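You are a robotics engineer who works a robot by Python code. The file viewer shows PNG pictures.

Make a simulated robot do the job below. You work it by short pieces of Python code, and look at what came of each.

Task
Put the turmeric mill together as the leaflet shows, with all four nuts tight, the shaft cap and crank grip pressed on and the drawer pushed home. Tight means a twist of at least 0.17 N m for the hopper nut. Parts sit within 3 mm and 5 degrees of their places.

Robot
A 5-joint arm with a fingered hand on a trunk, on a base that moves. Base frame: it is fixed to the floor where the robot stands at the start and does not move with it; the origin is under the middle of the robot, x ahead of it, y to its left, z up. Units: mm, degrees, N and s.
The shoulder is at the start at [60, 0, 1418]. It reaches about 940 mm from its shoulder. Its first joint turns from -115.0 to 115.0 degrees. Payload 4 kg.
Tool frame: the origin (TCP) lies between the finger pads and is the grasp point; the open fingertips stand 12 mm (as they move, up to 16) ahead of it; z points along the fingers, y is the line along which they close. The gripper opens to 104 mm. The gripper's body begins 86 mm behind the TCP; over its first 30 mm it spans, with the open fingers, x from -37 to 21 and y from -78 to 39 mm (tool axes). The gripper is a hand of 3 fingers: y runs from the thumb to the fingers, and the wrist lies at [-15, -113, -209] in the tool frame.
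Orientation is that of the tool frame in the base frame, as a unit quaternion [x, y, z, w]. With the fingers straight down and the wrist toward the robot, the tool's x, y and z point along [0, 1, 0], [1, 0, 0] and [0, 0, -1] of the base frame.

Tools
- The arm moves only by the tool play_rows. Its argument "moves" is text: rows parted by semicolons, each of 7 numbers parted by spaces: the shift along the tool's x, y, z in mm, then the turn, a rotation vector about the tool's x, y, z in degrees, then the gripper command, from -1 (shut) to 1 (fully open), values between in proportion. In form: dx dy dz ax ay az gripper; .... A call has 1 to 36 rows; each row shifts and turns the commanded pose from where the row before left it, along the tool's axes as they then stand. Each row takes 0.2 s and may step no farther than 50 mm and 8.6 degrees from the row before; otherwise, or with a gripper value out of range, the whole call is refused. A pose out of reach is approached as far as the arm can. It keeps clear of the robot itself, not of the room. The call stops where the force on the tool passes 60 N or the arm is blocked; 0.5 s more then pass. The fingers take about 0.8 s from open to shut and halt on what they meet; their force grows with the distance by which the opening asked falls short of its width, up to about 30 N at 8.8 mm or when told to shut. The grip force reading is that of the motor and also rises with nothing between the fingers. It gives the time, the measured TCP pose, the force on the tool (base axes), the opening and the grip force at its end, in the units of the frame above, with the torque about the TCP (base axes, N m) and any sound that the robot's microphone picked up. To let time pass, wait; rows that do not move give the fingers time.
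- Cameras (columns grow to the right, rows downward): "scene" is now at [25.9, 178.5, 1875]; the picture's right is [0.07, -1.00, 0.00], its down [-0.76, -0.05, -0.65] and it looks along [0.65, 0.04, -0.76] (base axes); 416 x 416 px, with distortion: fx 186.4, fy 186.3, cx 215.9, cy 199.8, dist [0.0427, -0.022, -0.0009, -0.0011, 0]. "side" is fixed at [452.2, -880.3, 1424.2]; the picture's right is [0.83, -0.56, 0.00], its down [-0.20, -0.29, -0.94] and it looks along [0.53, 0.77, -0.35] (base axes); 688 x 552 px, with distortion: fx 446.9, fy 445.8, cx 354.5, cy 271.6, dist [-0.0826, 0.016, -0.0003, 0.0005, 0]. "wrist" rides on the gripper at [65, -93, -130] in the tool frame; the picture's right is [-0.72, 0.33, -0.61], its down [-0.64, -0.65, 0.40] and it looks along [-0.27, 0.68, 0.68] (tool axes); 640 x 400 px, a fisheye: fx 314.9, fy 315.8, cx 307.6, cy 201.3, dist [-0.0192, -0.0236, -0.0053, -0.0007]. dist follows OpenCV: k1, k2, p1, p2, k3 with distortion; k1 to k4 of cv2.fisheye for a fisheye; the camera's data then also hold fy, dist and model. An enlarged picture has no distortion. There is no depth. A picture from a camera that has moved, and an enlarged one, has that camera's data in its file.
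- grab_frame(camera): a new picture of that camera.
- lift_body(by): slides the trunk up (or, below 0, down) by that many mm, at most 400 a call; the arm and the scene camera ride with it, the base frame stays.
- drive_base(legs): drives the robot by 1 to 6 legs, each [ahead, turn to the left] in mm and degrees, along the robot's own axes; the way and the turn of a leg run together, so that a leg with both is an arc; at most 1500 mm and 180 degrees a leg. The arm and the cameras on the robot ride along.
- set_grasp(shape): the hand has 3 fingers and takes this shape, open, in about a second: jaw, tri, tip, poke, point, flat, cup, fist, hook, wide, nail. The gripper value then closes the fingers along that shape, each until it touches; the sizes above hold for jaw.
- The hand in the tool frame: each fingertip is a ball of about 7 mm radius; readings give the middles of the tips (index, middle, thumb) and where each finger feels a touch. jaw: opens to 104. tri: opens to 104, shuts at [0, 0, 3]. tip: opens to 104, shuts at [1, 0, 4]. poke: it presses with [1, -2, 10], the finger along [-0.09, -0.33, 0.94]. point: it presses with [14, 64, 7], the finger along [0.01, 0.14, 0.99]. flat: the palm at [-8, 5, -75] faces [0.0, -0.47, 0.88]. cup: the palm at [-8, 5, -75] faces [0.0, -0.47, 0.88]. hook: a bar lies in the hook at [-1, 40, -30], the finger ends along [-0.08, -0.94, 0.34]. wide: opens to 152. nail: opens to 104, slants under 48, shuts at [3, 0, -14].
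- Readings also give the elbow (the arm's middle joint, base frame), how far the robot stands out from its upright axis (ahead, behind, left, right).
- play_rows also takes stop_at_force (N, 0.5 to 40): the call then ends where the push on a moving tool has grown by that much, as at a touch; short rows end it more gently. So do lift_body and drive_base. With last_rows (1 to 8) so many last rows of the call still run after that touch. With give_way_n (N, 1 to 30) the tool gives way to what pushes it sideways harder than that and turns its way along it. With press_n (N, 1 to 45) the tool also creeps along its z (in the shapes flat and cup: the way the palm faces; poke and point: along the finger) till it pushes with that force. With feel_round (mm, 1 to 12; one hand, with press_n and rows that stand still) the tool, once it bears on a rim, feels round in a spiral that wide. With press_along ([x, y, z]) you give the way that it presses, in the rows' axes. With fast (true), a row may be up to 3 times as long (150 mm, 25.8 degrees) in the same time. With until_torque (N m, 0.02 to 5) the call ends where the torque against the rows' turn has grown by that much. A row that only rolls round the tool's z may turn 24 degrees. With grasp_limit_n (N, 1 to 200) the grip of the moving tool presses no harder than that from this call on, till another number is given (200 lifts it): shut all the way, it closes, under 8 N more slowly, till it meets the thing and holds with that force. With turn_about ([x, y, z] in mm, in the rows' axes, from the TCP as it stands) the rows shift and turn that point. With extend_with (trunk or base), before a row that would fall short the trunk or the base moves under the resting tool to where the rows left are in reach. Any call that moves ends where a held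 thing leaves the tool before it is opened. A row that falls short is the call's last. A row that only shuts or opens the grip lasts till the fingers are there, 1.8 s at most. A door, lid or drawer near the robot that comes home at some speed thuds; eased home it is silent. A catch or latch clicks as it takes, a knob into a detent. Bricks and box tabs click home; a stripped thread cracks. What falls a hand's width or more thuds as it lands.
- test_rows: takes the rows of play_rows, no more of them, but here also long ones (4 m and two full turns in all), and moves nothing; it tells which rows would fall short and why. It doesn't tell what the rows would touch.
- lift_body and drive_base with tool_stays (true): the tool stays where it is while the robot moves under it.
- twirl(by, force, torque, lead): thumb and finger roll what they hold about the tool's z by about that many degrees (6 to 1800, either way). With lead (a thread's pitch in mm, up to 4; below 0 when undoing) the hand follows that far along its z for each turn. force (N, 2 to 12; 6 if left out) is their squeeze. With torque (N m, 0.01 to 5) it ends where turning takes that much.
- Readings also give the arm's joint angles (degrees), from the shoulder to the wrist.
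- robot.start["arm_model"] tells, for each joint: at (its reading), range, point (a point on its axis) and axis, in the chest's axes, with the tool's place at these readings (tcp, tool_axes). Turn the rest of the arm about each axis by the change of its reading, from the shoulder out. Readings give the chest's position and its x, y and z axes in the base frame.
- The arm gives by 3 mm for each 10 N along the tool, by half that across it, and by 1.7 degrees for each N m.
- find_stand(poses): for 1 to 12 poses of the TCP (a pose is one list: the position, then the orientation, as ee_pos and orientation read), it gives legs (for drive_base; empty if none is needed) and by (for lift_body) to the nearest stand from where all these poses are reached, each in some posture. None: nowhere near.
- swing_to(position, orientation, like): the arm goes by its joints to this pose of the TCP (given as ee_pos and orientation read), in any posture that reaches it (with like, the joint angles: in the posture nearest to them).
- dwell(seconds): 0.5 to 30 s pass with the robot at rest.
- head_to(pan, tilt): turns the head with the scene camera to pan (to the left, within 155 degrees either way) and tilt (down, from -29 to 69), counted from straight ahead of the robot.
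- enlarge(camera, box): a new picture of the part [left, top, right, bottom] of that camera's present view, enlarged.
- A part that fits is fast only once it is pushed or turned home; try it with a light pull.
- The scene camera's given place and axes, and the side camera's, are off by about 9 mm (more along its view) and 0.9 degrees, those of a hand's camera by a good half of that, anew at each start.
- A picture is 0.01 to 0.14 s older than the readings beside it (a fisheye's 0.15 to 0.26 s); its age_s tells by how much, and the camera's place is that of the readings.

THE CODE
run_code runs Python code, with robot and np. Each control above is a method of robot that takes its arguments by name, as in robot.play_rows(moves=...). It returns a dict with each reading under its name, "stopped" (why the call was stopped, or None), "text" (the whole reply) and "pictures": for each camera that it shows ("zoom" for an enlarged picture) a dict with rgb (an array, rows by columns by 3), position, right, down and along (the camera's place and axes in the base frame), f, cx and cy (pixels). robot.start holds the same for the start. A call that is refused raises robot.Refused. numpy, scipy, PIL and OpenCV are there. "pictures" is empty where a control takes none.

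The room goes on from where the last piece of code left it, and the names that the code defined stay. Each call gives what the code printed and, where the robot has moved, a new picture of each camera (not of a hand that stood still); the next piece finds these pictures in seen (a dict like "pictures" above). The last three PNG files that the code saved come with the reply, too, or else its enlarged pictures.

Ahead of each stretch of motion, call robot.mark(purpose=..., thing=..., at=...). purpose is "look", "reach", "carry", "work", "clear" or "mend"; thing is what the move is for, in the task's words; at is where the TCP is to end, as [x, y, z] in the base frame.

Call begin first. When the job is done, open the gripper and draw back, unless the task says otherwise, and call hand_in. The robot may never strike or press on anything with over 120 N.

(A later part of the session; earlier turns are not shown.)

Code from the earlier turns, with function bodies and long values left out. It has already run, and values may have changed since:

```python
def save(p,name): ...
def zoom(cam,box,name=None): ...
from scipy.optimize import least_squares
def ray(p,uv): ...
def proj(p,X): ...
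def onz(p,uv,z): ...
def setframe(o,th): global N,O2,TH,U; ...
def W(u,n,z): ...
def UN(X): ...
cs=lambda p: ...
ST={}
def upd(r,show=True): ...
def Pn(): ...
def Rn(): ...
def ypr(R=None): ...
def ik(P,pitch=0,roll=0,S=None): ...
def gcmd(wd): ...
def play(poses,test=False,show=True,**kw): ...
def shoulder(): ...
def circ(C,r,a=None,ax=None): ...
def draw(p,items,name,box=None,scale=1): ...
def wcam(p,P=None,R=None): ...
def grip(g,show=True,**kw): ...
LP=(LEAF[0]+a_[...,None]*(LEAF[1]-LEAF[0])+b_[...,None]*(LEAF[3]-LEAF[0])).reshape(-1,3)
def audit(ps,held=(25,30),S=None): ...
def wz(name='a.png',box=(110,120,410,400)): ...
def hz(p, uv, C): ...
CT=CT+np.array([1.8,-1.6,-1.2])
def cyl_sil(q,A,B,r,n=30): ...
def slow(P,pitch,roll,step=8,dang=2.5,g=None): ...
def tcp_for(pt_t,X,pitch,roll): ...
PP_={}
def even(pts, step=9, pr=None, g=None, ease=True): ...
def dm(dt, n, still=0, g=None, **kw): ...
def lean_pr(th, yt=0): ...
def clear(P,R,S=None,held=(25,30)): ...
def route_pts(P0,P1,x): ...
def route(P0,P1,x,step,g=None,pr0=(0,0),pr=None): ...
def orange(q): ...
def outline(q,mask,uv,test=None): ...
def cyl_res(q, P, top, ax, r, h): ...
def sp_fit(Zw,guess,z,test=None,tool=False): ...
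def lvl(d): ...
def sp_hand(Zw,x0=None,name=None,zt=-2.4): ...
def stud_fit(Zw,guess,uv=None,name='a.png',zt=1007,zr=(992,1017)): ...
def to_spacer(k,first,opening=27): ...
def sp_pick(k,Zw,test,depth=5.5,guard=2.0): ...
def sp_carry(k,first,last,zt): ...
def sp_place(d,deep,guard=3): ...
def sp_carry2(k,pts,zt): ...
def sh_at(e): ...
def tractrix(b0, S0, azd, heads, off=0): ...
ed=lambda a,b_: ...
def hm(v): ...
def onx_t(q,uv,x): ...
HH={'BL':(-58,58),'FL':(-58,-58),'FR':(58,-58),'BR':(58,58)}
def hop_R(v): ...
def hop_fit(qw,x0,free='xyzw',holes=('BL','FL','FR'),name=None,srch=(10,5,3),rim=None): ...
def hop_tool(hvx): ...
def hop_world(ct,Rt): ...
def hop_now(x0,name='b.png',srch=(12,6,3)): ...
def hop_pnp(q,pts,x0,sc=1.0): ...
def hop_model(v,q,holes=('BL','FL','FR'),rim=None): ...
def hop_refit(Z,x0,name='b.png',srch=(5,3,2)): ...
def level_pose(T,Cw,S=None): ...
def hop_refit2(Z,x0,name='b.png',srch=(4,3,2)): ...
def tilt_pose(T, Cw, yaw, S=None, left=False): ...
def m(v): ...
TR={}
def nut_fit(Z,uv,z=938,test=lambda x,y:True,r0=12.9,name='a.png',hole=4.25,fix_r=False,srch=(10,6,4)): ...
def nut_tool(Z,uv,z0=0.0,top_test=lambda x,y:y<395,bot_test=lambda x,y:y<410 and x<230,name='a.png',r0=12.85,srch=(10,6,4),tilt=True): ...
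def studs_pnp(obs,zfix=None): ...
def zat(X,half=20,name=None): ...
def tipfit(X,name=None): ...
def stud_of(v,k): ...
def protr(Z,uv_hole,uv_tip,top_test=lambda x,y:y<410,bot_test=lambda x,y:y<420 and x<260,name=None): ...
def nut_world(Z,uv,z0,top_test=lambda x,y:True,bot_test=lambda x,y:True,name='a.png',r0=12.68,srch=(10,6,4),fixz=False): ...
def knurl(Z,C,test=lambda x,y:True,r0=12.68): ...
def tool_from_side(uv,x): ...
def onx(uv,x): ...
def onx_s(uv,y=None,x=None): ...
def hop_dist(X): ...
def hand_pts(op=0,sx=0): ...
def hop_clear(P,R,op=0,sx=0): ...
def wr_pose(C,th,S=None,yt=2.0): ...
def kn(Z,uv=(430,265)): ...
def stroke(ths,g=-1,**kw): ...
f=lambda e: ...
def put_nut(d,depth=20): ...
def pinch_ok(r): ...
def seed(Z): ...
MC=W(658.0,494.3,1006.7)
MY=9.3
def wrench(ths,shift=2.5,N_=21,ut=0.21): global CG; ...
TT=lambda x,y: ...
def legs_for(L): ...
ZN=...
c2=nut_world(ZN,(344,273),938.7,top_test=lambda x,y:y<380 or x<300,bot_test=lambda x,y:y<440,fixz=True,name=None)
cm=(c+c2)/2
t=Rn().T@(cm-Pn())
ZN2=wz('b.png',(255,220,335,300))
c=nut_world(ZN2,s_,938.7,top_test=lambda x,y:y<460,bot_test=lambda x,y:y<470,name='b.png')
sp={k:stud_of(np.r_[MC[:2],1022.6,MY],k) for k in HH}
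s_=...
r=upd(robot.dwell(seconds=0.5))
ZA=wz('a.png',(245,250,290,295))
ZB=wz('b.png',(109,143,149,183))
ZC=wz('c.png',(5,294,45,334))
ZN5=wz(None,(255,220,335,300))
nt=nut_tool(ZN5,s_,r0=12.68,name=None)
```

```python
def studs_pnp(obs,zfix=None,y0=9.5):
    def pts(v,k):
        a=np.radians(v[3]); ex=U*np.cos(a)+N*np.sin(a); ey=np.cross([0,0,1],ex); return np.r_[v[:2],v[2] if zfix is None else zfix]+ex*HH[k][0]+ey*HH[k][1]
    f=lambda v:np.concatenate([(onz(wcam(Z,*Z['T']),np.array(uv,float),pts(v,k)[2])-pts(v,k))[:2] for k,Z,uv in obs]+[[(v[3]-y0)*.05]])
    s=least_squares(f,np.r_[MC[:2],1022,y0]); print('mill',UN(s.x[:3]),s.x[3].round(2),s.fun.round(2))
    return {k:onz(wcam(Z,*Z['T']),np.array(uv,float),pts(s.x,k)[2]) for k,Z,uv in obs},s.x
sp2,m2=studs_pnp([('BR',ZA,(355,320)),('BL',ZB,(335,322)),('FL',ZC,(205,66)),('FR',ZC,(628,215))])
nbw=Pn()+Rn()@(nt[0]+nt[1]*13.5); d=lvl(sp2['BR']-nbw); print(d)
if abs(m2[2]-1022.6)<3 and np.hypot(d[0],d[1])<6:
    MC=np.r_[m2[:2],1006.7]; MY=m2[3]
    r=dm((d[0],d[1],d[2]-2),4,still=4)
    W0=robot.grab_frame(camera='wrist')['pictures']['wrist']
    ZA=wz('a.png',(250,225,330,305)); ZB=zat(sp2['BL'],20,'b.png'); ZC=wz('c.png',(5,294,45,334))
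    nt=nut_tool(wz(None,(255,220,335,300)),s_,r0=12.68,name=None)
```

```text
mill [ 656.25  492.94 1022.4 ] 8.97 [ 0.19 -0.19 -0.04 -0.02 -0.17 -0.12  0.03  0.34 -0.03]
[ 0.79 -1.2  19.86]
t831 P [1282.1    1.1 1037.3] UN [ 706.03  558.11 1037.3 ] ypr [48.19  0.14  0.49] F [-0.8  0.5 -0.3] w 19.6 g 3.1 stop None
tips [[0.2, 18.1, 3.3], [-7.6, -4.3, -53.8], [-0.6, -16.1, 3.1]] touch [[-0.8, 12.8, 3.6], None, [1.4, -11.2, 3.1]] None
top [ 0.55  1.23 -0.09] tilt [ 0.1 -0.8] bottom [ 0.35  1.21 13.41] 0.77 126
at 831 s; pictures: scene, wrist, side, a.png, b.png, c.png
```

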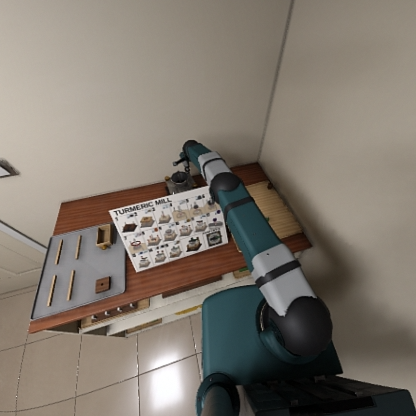

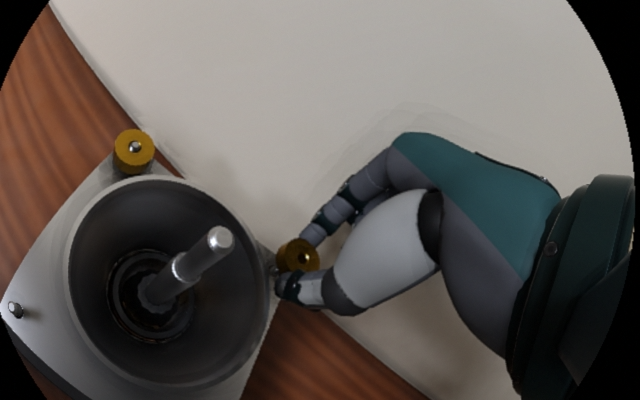

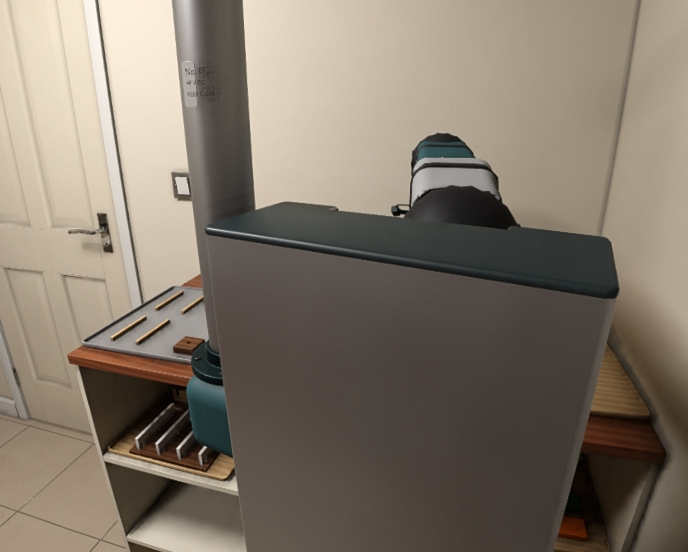

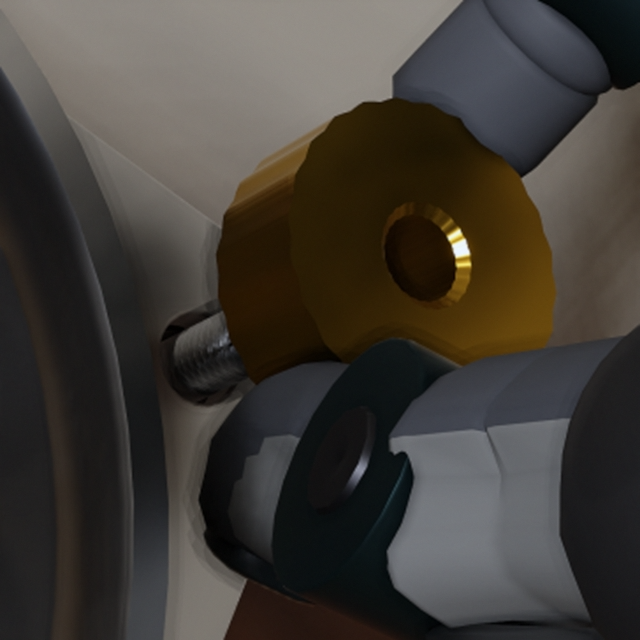

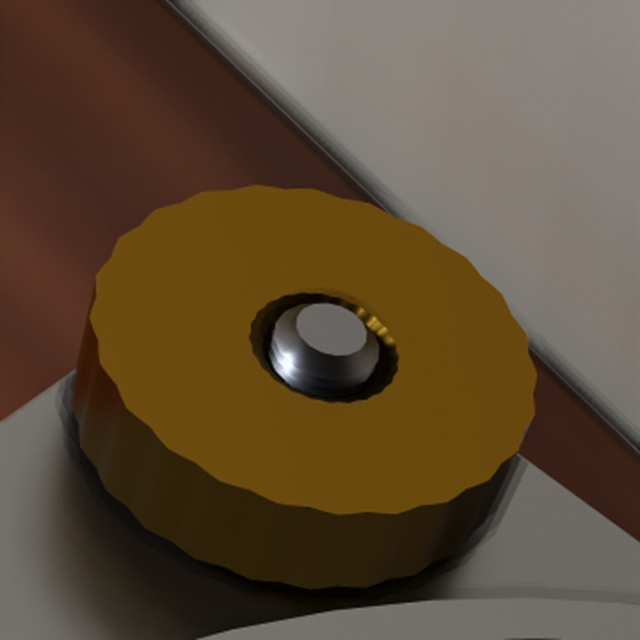

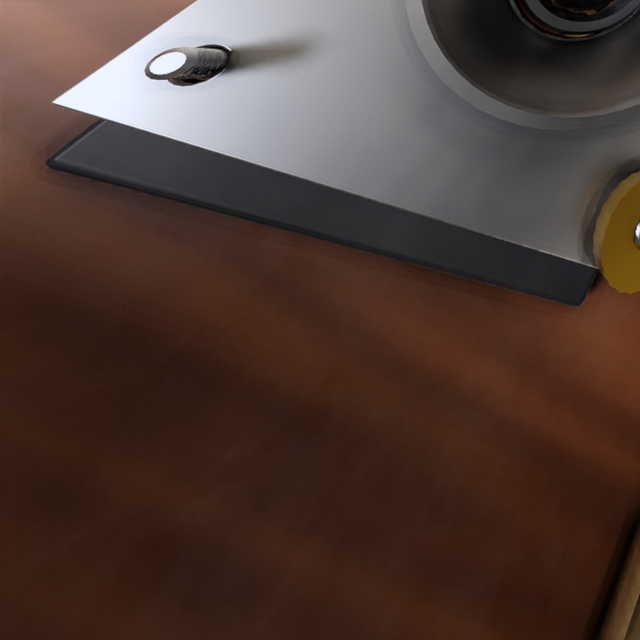

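```python
f=lambda e:np.r_[(onz(wcam(ZB),np.array([332,328.]),sp2['BL'][2]+e[2])-sp2['BL']-e)[:2],(onz(wcam(ZC),np.array([167,63.]),sp2['FL'][2]+e[2])-sp2['FL']-e)[:2]]
so=least_squares(f,np.zeros(3)); print(lvl(so.x),so.fun.round(2))
nbw=Pn()+Rn()@(nt[0]+nt[1]*13.5); X=sp2['BR']+so.x; d=lvl(X-nbw); print('stud from nut',d)
q=wcam(ZA); draw(q,[np.vstack(cyl_sil(q,X-[0,0,16],X-[0,0,5],3,20)),circ(X-[0,0,17.2],3),circ(np.r_[nbw[:2],X[2]-17.2],3)],'b.png')
if np.hypot(d[0],d[1])<1.3 and 0.3<d[2]<4:
    r=put_nut(d,18.5)
    ZA=wz('a.png',(250,225,330,305))
```

```text
[-0.05 -0.7  -0.98] [ 0.03 -0.02 -0.03  0.02]
stud from nut [ 0.64 -0.62  0.52]
t834 P [1281.     1.7 1022.4] UN [ 704.85  557.67 1022.4 ] ypr [48.25  0.24  0.56] F [ 0.7 -0.2  1.6] w 21.4 g 3.2 stop stopped in row 15: the force on the tool changed by as much as was asked; the commanded pose now lies on the row's line, as far along as the tool got
[[0.2, 18.6, 4.3], [-7.6, -4.3, -53.8], [-0.5, -16.9, 2.5]] [[-1.8, 13.0, 4.3], None, [-0.7, -10.9, 2.2]] None
at 834 s; pictures: scene, wrist, side, b.png, a.png
```

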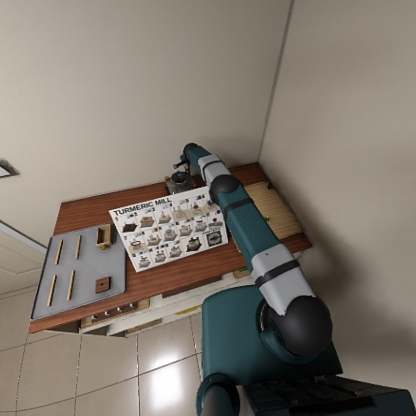

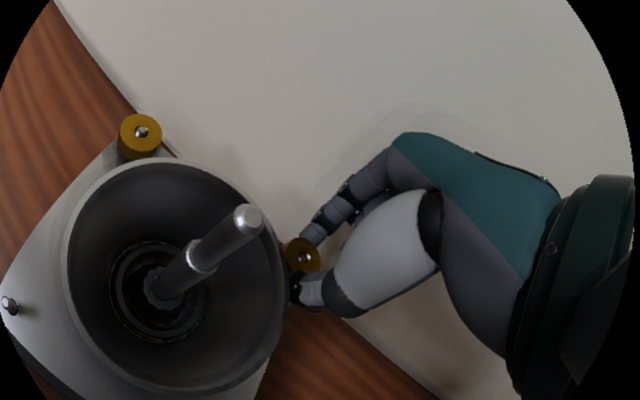

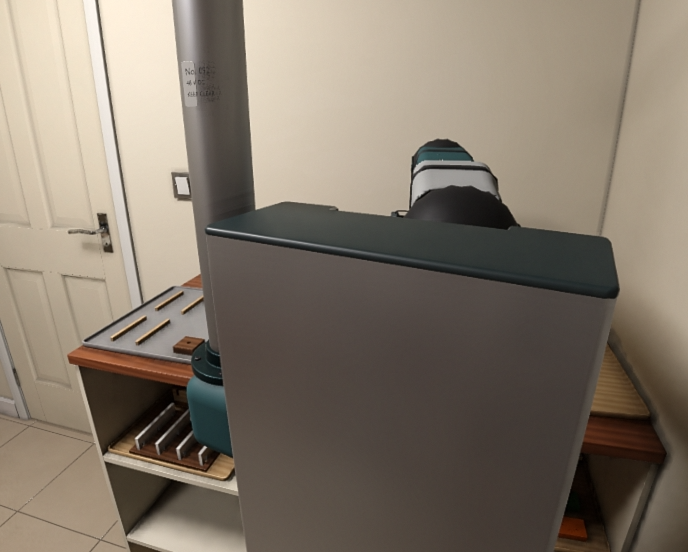

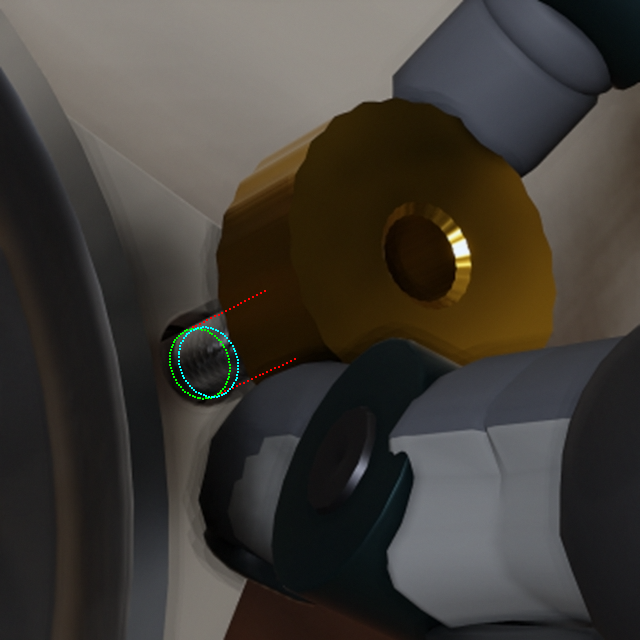

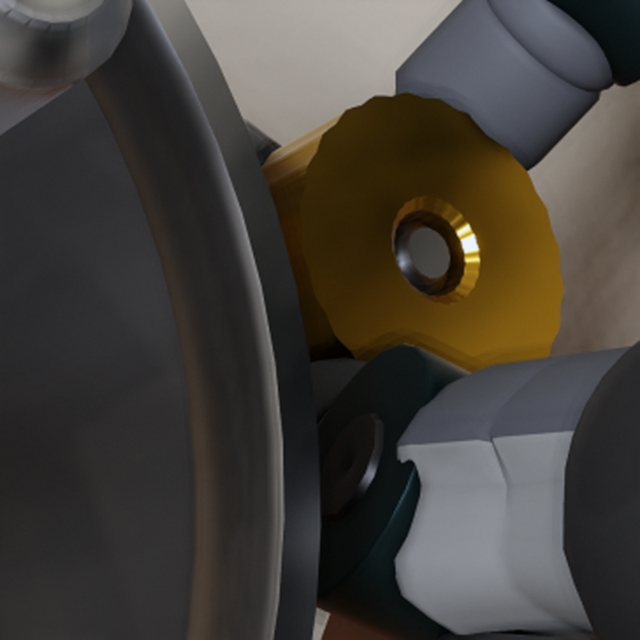

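```python
robot.mark(purpose='work',thing='brass nut',at=[float(a) for a in Pn()-[0,0,3]])
r=upd(robot.twirl(by=1000,force=8,lead=1.0)); print(r['text'][-120:],r['fingertips'],r.get('heard'),r['torque'])
ZA=wz('a.png',(250,225,330,305))
```

```text
t882 P [1280.8    0.5 1018.9] UN [ 705.63  556.73 1018.9 ] ypr [48.25  0.24  0.56] F [ 0.  -0.6  0.2] w 31.2 g 0.1 stop it turns too hard, or the strokes slip, at about 0.16 N m
 tilt: [-5.0, 51.9]
fingers rolled: 983.0
strokes: 24
stopped: it turns too hard, or the strokes slip, at about 0.16 N m [[4.0, 23.2, 4.3], [-8.0, -3.0, -45.8], [-6.0, -20.2, 2.8]] None [-0.03, -0.05, -0.03]
at 882 s; pictures: scene, wrist, side, a.png
```

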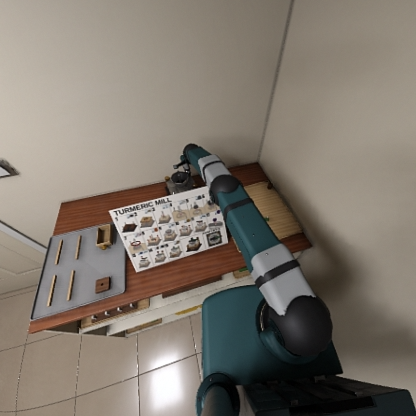

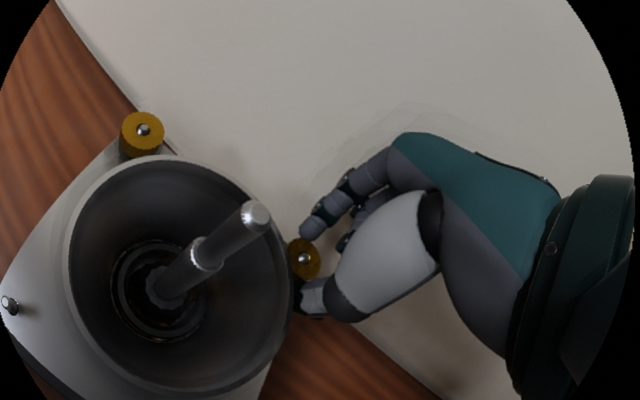

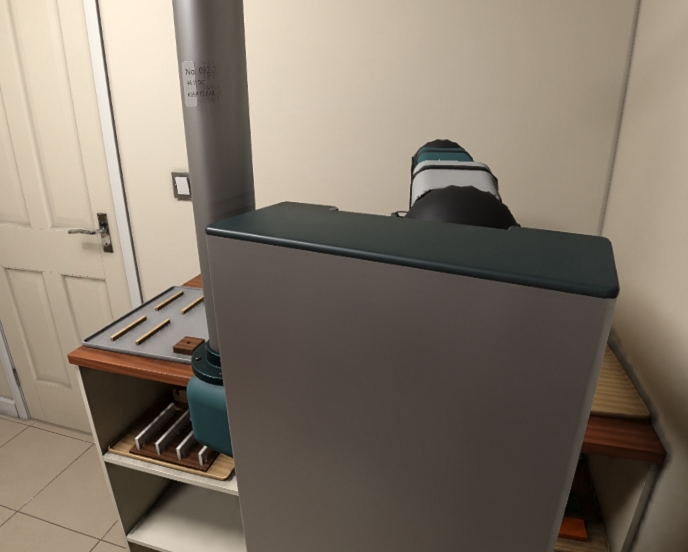

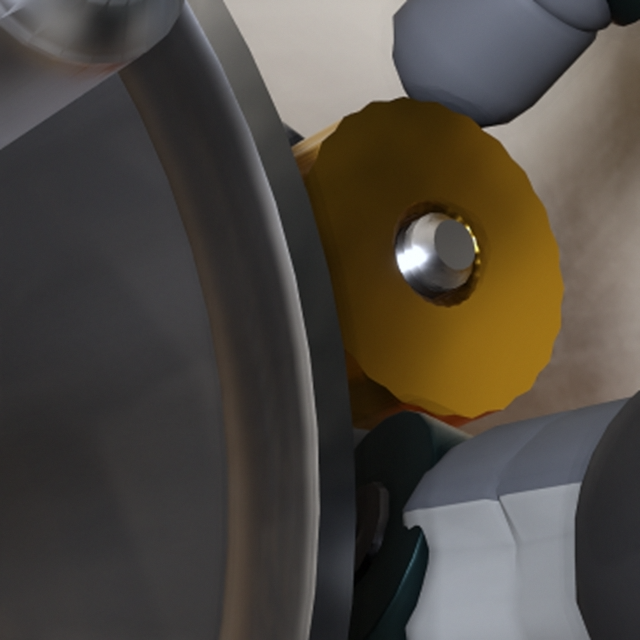

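```python
TT=lambda x,y:x>345 and not(400<x<520 and y<135) and y<412
c=nut_world(ZA,(444,253),1019.5,top_test=TT,bot_test=lambda x,y:False,name='b.png'); k=knurl(ZA,c,TT); print(k[:2],'phase %.1f'%(np.degrees(np.angle(k[3][24]))/24)); print('tip',hz(wcam(ZA),np.array([457,246.]),c))
W0=robot.grab_frame(camera='wrist')['pictures']['wrist']
oBL=tipfit(sp2['BL']); oFL=tipfit(sp2['FL'])
sp3,m3=studs_pnp([('BR',ZA,(457,246)),('BL',*oBL)]); print(UN(sp3['BR']))
YT=0.0; GP=np.array([-0.5,-0.0,3.3]); CG=sp3['BR']-[0,0,2.3+3.8]; print(UN(CG),(Rn().T@(CG-Pn())).round(2))
print([(t,hop_clear(*wr_pose(CG,t,yt=YT),3)[0],ik(wr_pose(CG,t,yt=YT)[0],*lean_pr(t,YT))[1].round()) for t in (-12,-9,-6,0,6,9,12)])
```

```text
nut top [ 706.01  559.75 1017.7 ] 0.8 64 tool [-0.74  2.94  1.21]
(24, np.float64(0.053)) phase 0.9
tip (np.float64(1020.1), -0.2)
mill [ 657.14  491.58 1022.21] 9.02 [-0.   -0.    0.    0.   -0.02]
[ 705.34  557.96 1022.21]
[ 705.34  557.96 1016.11] [0.13 1.23 2.8 ]
[(-12, 4.9, np.float64(683.0)), (-9, 4.8, np.float64(685.0)), (-6, 4.5, np.float64(686.0)), (0, 3.7, np.float64(686.0)), (6, 2.8, np.float64(682.0)), (9, 2.2, np.float64(679.0)), (12, 1.6, np.float64(675.0))]
at 882 s; pictures: b.png
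```

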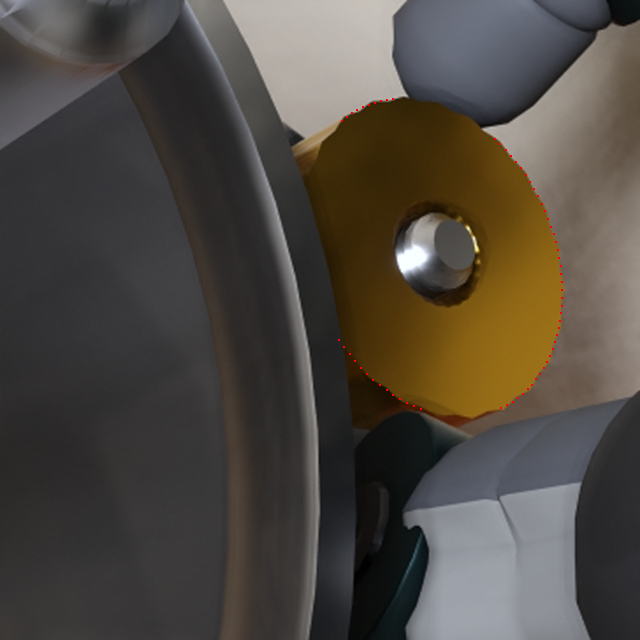

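```python
CG=Pn()+Rn()@np.array([0,1.6,3.3]); e0=CG-sp3['BR']; GP=np.array([-0.3,-0.2,3.3])
r=stroke([-1,-3,-5.5,-7.5,-8,-8,-8,-8],g=gcmd(32))
W0=robot.grab_frame(camera='wrist')['pictures']['wrist']
ZA=wz('a.png',(250,225,330,305))
oBL=tipfit(sp3['BL'],'b.png'); oFL=tipfit(stud_of(m3,'FL'),'c.png')
```

```text
t884 P [1281.1    2.7 1020.8] UN [ 704.16  558.41 1020.8 ] ypr [ 48.82   0.71 -13.32] F [0. 0. 0.] w 31.4 g 0.0 stop None
torque [0.0, -0.01, -0.03] mean F [0.01, -0.07, -0.19] tips [[-0.2, 23.1, 4.0], [-8.9, -4.1, -47.2], [0.0, -23.0, 2.1]] touch None None lean -8.1
at 884 s; pictures: scene, wrist, side, a.png, b.png, c.png
```

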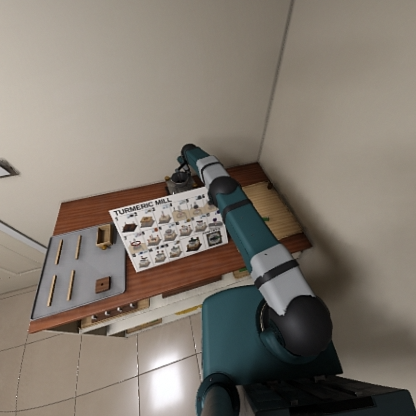

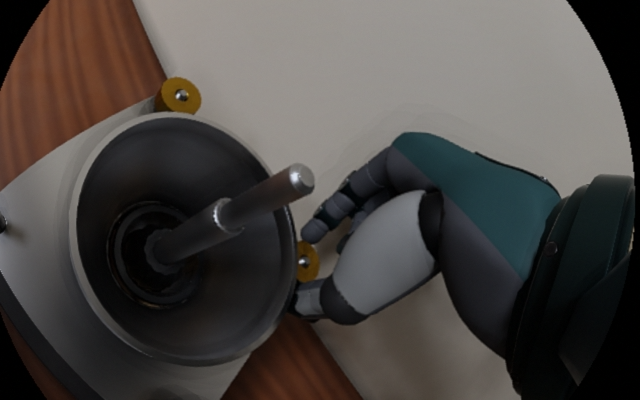

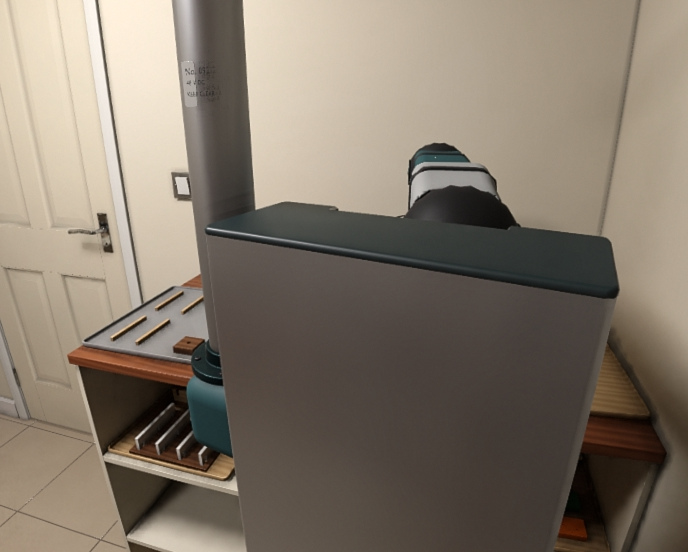

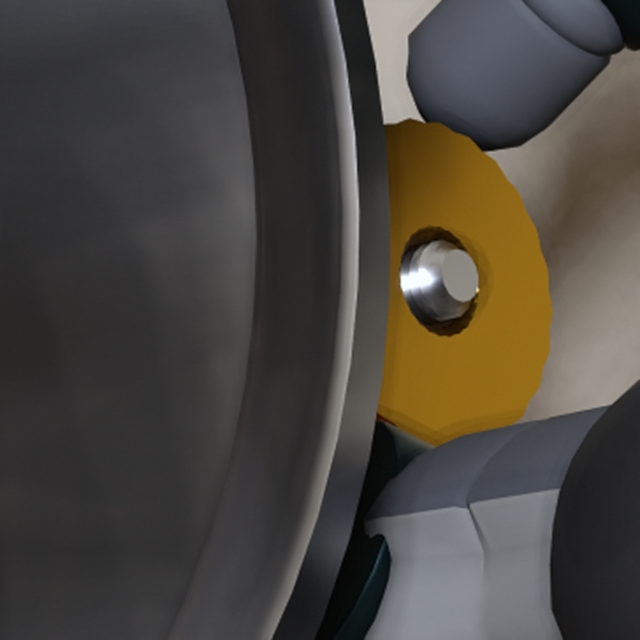

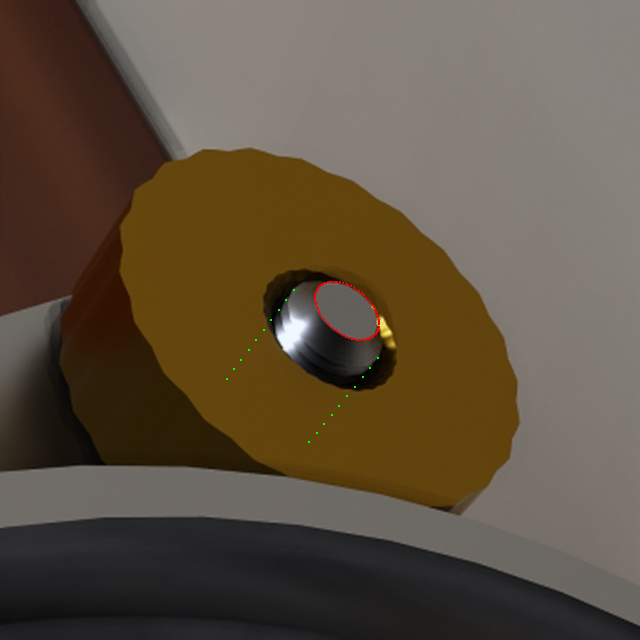

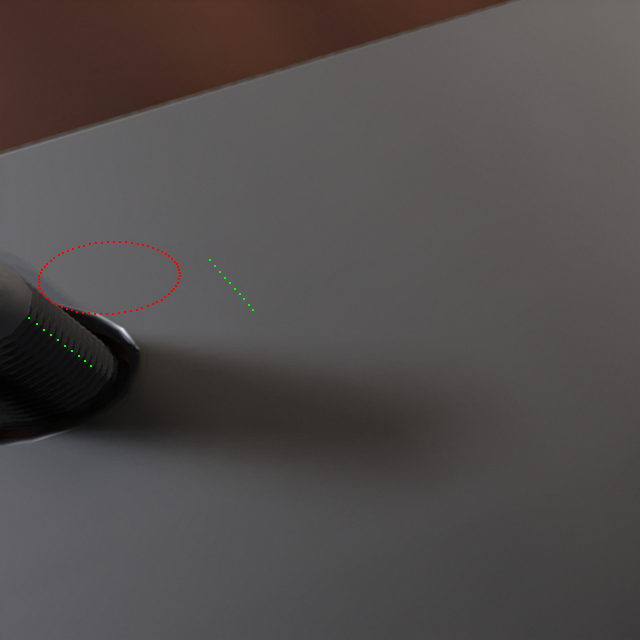

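```python
sp4,m4=studs_pnp([('BR',ZA,(461,276)),('BL',*oBL)]); t=Rn().T@(sp4['BR']-[0,0,6.1]-Pn()); print(t.round(2))
dz=float(np.clip(t[2]-3.2,-1,1.2))
r=upd(robot.play_rows(moves='0 0 %.2f 0 0 0 %.3f; 0 0 0 0 0 0 -1; 0 0 0 0 0 0 -1'%(dz,ST['g']),grasp_limit_n=7)); ST['g']=-1
print(r['fingertips'],r.get('touch'),r['torque'],r.get('mean force'))
if pinch_ok(r):
    GP=np.array([-0.5,-0.3,3.3])
    r=wrench([-8,-5,-1,3,7,10.5,13],shift=2.0)
    ZA=wz('a.png',(250,225,330,305))
    r=grip(gcmd(31))
    ZB=wz('b.png',(250,225,330,305))
```

```text
mill [ 656.77  491.79 1024.09] 8.94 [-0.   -0.    0.    0.   -0.03]
[-0.34 -0.56  2.88]
t885 P [1281.3    2.9 1020.3] UN [ 704.14  558.69 1020.3 ] ypr [ 48.82   0.71 -13.32] F [ 0.3 -0.3 -0.8] w 21.4 g 7.1 stop None
[[0.0, 15.3, 3.8], [-9.0, -3.7, -54.2], [-0.7, -17.9, 2.4]] [[0.4, 11.7, 4.3], None, [0.0, -13.0, 3.1]] [0.02, 0.02, 0.0] [0.29, 0.48, 0.24]
t887 P [1279.3    5.  1019.8] UN [ 701.25  558.56 1019.8 ] ypr [47.4   1.8  20.45] F [ 2.6  0.5 -0.1] w 17.6 g 21.0 stop None
torque [-0.03, 0.03, 0.21] tips [[1.2, 16.1, 3.8], [-8.9, -2.3, -57.9], [-7.6, -16.1, 2.3]] touch [[0.2, 11.5, 4.0], None, [-5.3, -10.0, 1.9]] None lean 12.6
t889 P [1279.6    3.5 1020.5] UN [ 702.58  557.8  1020.5 ] ypr [47.42  1.87 20.68] F [-0.1  0.1 -0.2] w 31.0 g 0.1 stop None
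tips [[-0.3, 23.3, 3.9], [-9.4, -3.8, -47.6], [-0.3, -23.3, 3.5]] touch None
at 889 s; pictures: scene, wrist, side, a.png, b.png
```

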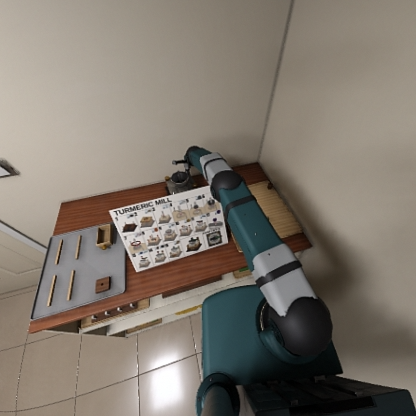

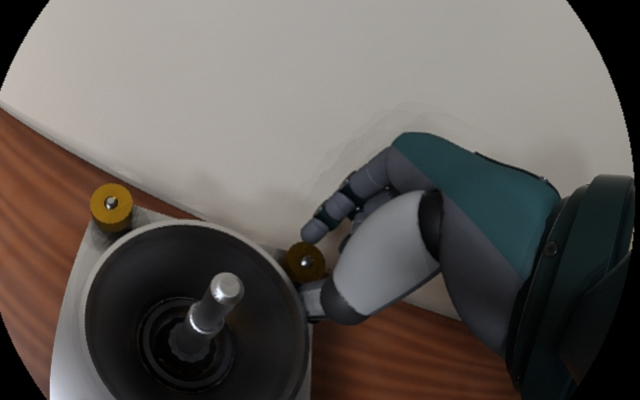

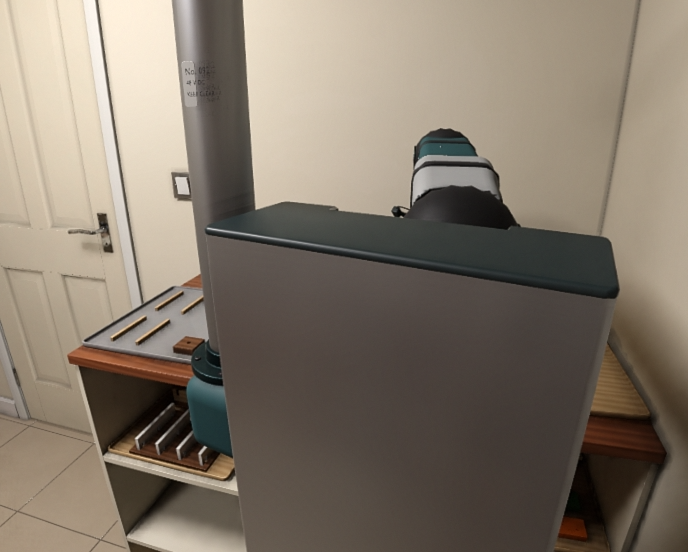

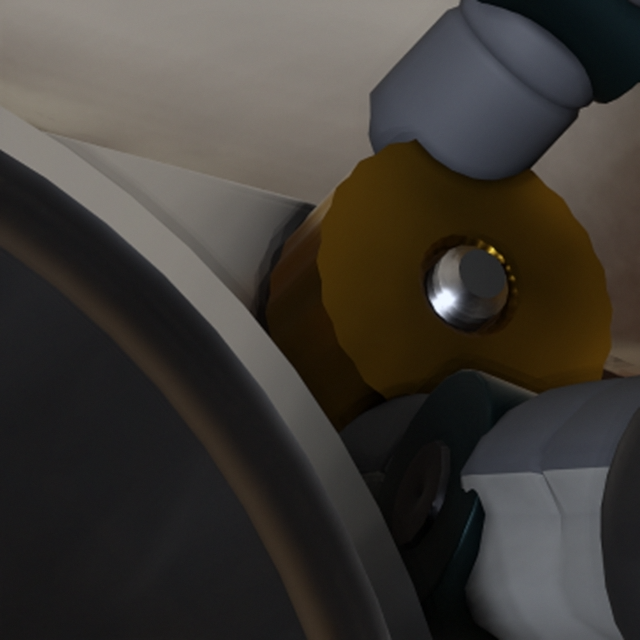

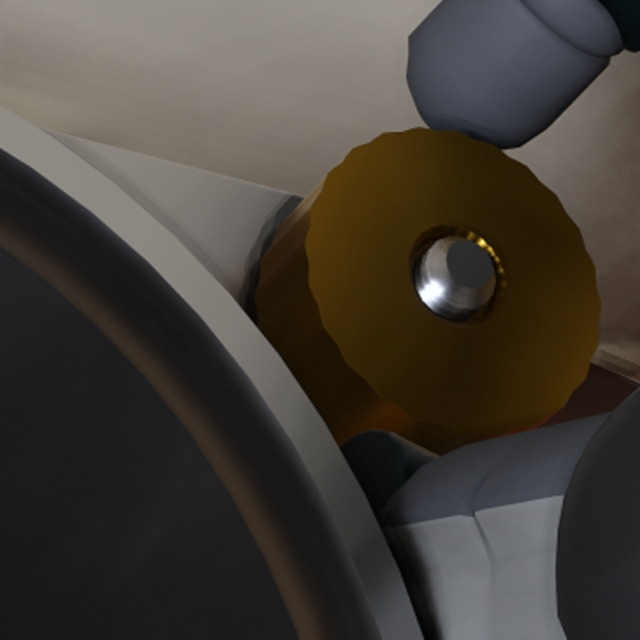

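```python
TT=lambda x,y:y<420 and not(400<x<540 and y<160)
c=nut_world(ZB,(461,274),1020,top_test=TT,bot_test=lambda x,y:False,name='b.png'); k=knurl(ZB,c,TT); print(k[:2],'phase %.1f'%(np.degrees(np.angle(k[3][24]))/24))
MC=W(657,492,1006.7); MY=9.0
S=shoulder()
# the last nut, from the earlier wrist picture
Z=TR['nut4']; q=wcam(Z,*Z['T']); print('nut4',UN(onz(q,np.array([404,348.]),938.7)))
SN={k:stud_of(np.r_[MC[:2],1015.8,MY],k) for k in HH}
n4=np.r_[PP_['nut4'][:2],934.8]
for th,yt in ((-6,0),(-8,0),(-8,2),(-10,2),(-8,4)):
    P,R=wr_pose(n4,th,S,yt); P2,R2=wr_pose(SN['FL'],th,S,yt); print(th,yt,clear(P,R,S,(0,0)),clear(P2,R2,S,(0,0)),hop_clear(P2,R2,3,8),hop_clear(P2,R2,3,-8))
print([(t,hop_clear(*wr_pose(SN['FL'],t,S,0),3)[0],clear(*wr_pose(SN['FL'],t,S,0),S,(0,0))[0]) for t in (-20,-18,-15,-10,-5,0,2,4)])
```

```text
nut top [ 705.56  559.45 1019.09] 0.98 84 tool [-2.9   2.14  0.79]
(24, np.float64(0.058)) phase -3.5
nut4 [856.19 278.21 938.7 ]
-6 0 (6.2, 'cam') (23.1, 'wrist') (10.6, 'middle') (10.6, 'middle')
-8 0 (7.0, 'cam') (21.8, 'wrist') (13.2, 'middle') (13.2, 'middle')
-8 2 (9.1, 'cam') (14.0, 'wrist') (13.3, 'middle') (13.3, 'middle')
-10 2 (10.2, 'cam') (12.4, 'wrist') (15.8, 'middle') (15.8, 'middle')
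-8 4 (11.6, 'cam') (6.2, 'wrist') (13.5, 'middle') (13.5, 'middle')
[(-20, 28.3, 5.1), (-18, 26.0, 8.8), (-15, 22.3, 13.8), (-10, 15.8, 20.0), (-5, 9.3, 23.5), (0, 3.1, 23.9), (2, 0.8, 23.1), (4, -1.2, 21.8)]
at 889 s; pictures: b.png
```

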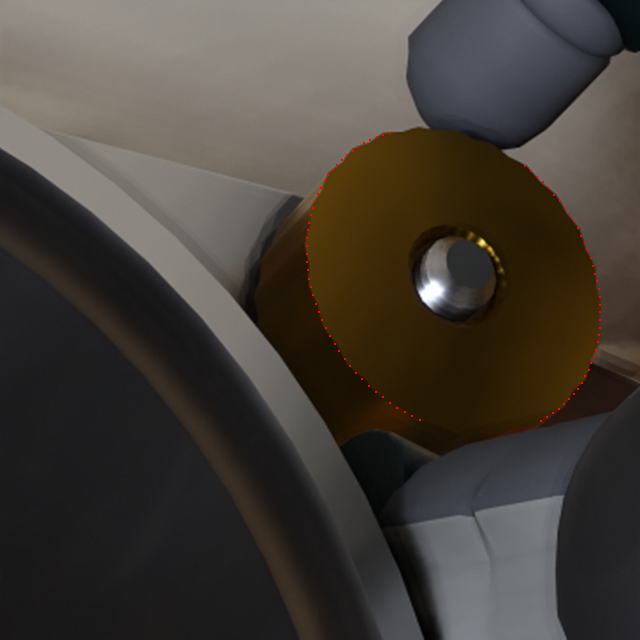

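```python
robot.mark(purpose='clear',thing='brass nut',at=[float(a) for a in Pn()+[0,0,40]])
YT4=1.5; LN4=-5; GP=np.array([0.2,-0.3,3.4]); n4=W(857.5,278.5,934.9)
P4g,R4g=wr_pose(n4,LN4,None,YT4); pr4=ypr(R4g)[1:]; print(UN(P4g),pr4,clear(P4g,R4g,None,(0,0)))
P0=Pn(); y=ypr()
ps=even([P0+[0,0,20]+U*2,P0+[0,0,42]+U*18,W(790,530,1080),W(930,420,1060),W(965,310,1025),W(915,272,1000),P4g+[0,0,42]+U*5-N*3,P4g+[0,0,24]],step=26,
        pr=[(1.5,16),(0.5,8),(0,0),(0,0),(0,0),(0.8,-4),pr4,pr4],g=[gcmd(31),gcmd(40),gcmd(40),gcmd(40)])
ps+=[ps[-1]]*min(4,36-len(ps))
print([hop_clear(p[0],p[1],3)[0] for p in ps[:6]])
if audit(ps,(0,0)):
    r=play(ps[:4]) if False else None
    robot.mark(purpose='reach',thing='brass nut',at=[float(a) for a in P4g])
    r=play(ps); print(r['fingertips'])
    ZN=wz('a.png',(240,240,310,310))
```

```text
[857.4  278.71 938.31] [ 1.78 -8.  ] (7.3, 'cam')
[-0.5, 3.6, 17.4, 34.1, 52.0, 70.6]
rows 30 leaflet gap 19 cam at [857.4  278.71 962.31] D 401..677 wall -25
t895 P [1171.7 -297.2  961.3] UN [858.45 278.94 961.3 ] ypr [35.61  1.49 -8.01] F [ 0.5  0.3 -0.4] w 37.7 g 0.1 stop None
[[0.1, 25.8, 3.9], [-9.5, -3.1, -46.9], [-0.5, -28.2, 2.6]]
at 895 s; pictures: scene, wrist, side, a.png
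```

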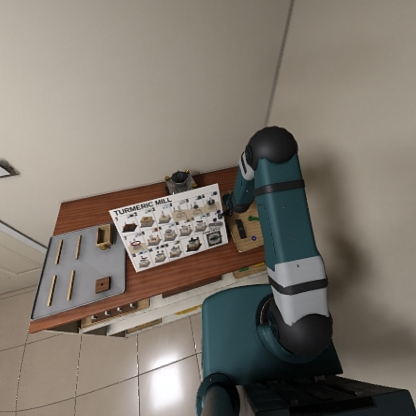

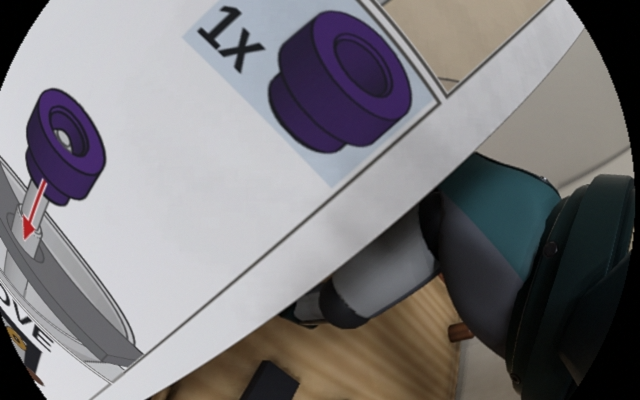

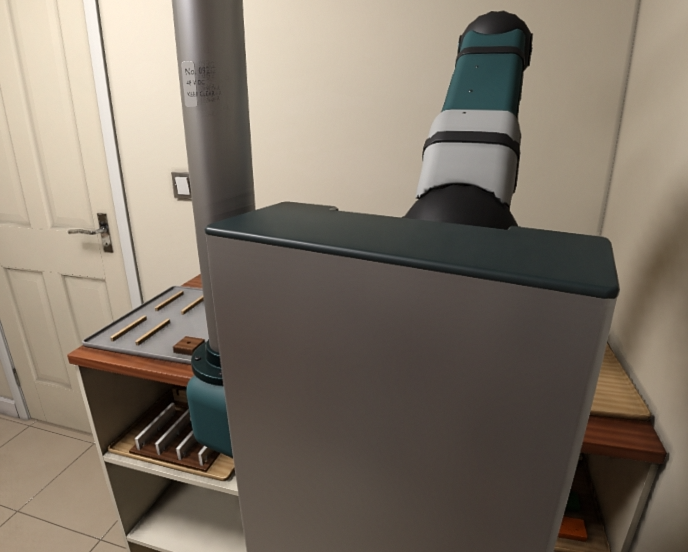

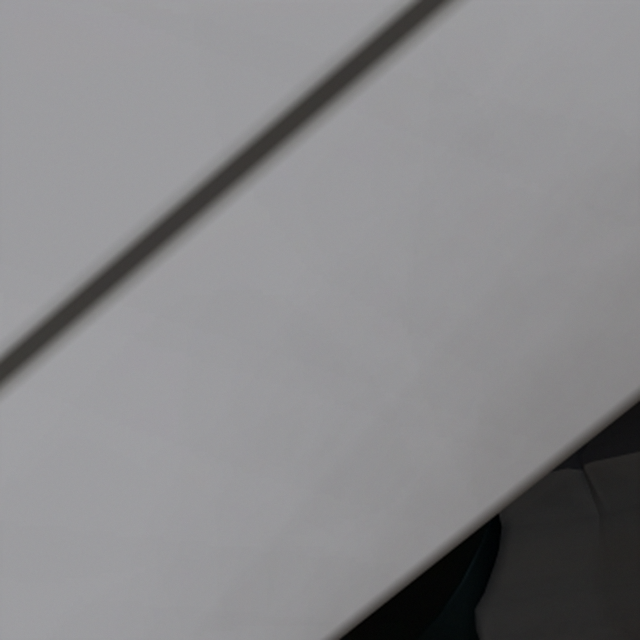

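```python
z1=zoom('scene',(212,178,262,228),'a.png')
ZB=wz('b.png',(240,340,300,400))
Z=TR['bridge']; save(Z,'c.png')
qs=cs(z1); tips=Pn()+np.array(ST['fingertips'])@Rn().T
draw(qs,[tips,circ(W(857.5,278.5,937),13)],'a.png',scale=1.5)
```

```text
at 895 s; pictures: b.png, c.png, a.png
```

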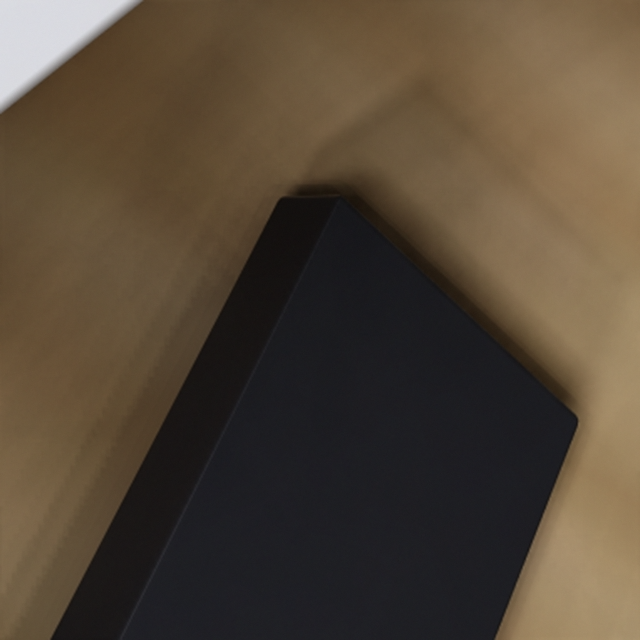

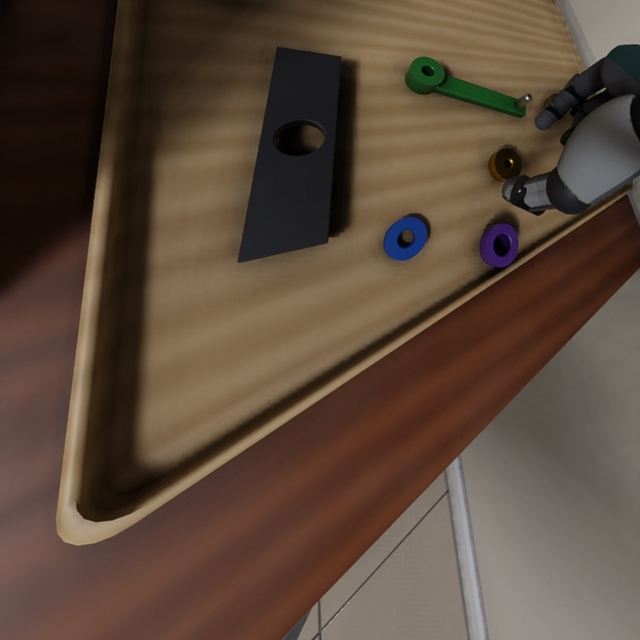

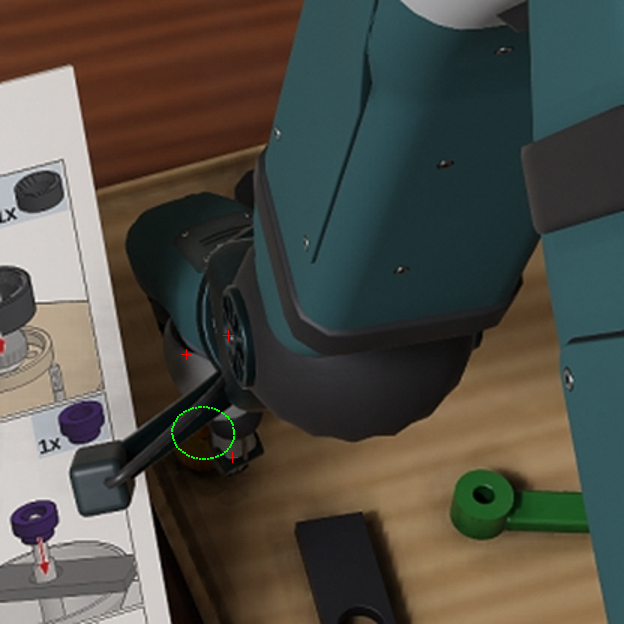

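```python
Zo=TR['bridge']; qo=wcam(Zo,*Zo['T']); qn=wcam(ZB); Z4_=TR['nut4']; q4=wcam(Z4_,*Z4_['T'])
for z in (935,937,939,941):
    A=onz(qo,np.array([[277,47.5],[341,56.5],[327,242],[238,262.]]),z); B=onz(qn,np.array([[339,198],[578,420.]]),z)
    print(z,'old',UN(A)[:,:2].round(1).tolist(),'w %.2f l %.2f'%(np.linalg.norm(A[0]-A[1]),np.linalg.norm(A[1]-A[2])),'new',UN(B)[:,:2].round(1).tolist(),'w %.2f'%np.linalg.norm(B[0]-B[1]))
c_old=nut_world(Z4_,(404,348),938.7,name='a.png',bot_test=lambda x,y:True); c_old2=nut_world(Z4_,(404,348),938.7,name=None,fixz=True)
print('thickness',hz(qn,np.array([279,199.]),onz(qn,np.array([339,198.]),939)))
print('nut4 corner in that zoom',UN(onz(q4,np.array([571,601.]),939)))
```

```text
935 old [[878.0, 227.7], [906.0, 225.2], [894.8, 120.4], [867.0, 123.2]] w 28.10 l 105.38 new [[881.4, 225.5], [909.4, 222.6]] w 28.16
937 old [[878.2, 226.4], [905.8, 223.9], [894.7, 120.4], [867.3, 123.2]] w 27.77 l 104.15 new [[880.1, 224.9], [907.8, 222.0]] w 27.80
939 old [[878.3, 225.1], [905.6, 222.7], [894.7, 120.4], [867.5, 123.1]] w 27.44 l 102.91 new [[878.8, 224.2], [906.1, 221.4]] w 27.43
941 old [[878.4, 223.8], [905.4, 221.4], [894.6, 120.3], [867.8, 123.0]] w 27.11 l 101.68 new [[877.5, 223.5], [904.4, 220.8]] w 27.07
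nut top [856.14 279.11 938.02] 0.37 173 tool [207.13 -11.31  30.18]
nut top [856.27 278.49 938.7 ] 0.38 173 tool [206.6  -11.65  29.51]
thickness (np.float64(931.6), -0.0)
nut4 corner in that zoom [878.07 225.4  939.  ]
at 895 s; pictures: a.png
```

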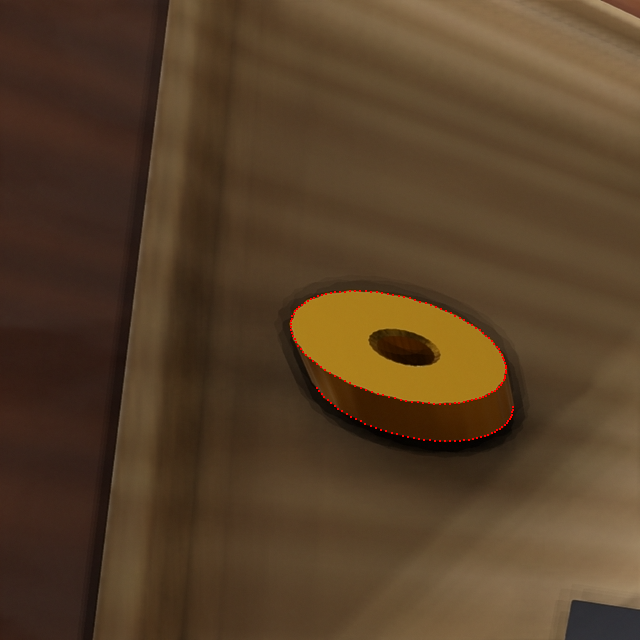

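```python
W0=robot.grab_frame(camera='wrist')['pictures']['wrist']; q=wcam(W0)
Lu=UN(LP); edge=LP[Lu[:,0]>Lu[:,0].max()-9]; print(len(LP),UN(edge[[0,-1]]))
E=np.linspace(W(808,125,921),W(802,275,1183),200)
draw(q,[E[60:160]],'a.png',scale=1.5)
print(UN(q['position']))
# plane of the seen edge
d=ray(q,np.array([[152,397],[285,313],[418,206],[475,150],[582,33.]])); nrm=np.linalg.svd(d)[2][-1]; print('model edge off the seen edge plane',((E[[80,100,120,140]]-q['position'])@nrm).round(1),UN(O2+nrm).round(2))
n4=W(858.2,277.2,934.7); P4g,R4g=wr_pose(n4,LN4,None,2.5); print(clear(P4g,R4g,None,(0,0)))
a=W(808,125,921); u1=W(802,275,1183)-a; u2=W(386,110,921)-a; nn=np.cross(u1,u2); nn/=np.linalg.norm(nn); print('lens over plane now',(q['position']-a)@nn,'at grasp',(P4g+R4g@CT-a)@nn)
```

```text
1500 [[ 800.67  124.78  922.31]
 [ 802.89  275.58 1183.08]]
[ 779.27  174.09 1089.88]
model edge off the seen edge plane [1.  0.8 0.6 0.5] [-0.84  0.45 -0.28]
(9.4, 'cam')
lens over plane now 40.50419620115784 at grasp 31.424209755010573
at 895 s; pictures: a.png
```

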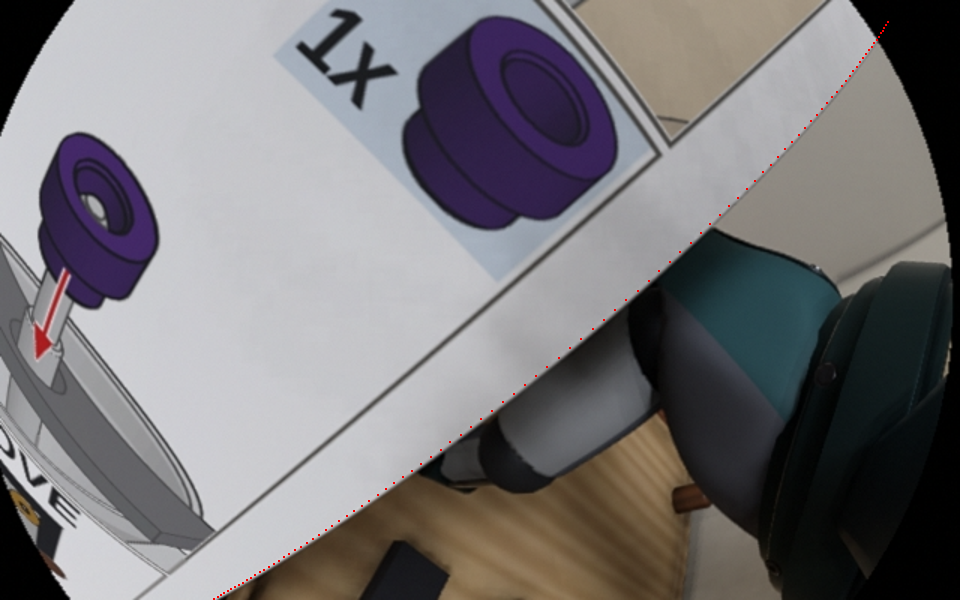

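```python
YT4=2.0; P4g,R4g=wr_pose(n4,LN4,None,YT4); pr4=ypr(R4g)[1:]
ps=slow(P4g,*pr4,step=7,g=gcmd(37)); ps+=[ps[-1]]*3
r=play(ps,stop_at_force=2.5); print(r.get('mean force'),UN(P4g))
ZB=wz('b.png',(250,340,310,400)); z1=zoom('scene',(212,185,252,225),'a.png')
```

```text
t897 P [1170.1 -296.9  939.1] UN [857.17 277.93 939.1 ] ypr [35.59  2.48 -8.16] F [ 0.2  0.5 -0.9] w 36.6 g 0.1 stop None
[0.13, -0.07, -0.1] [858.1  277.38 938.11]
at 897 s; pictures: scene, wrist, side, b.png, a.png
```

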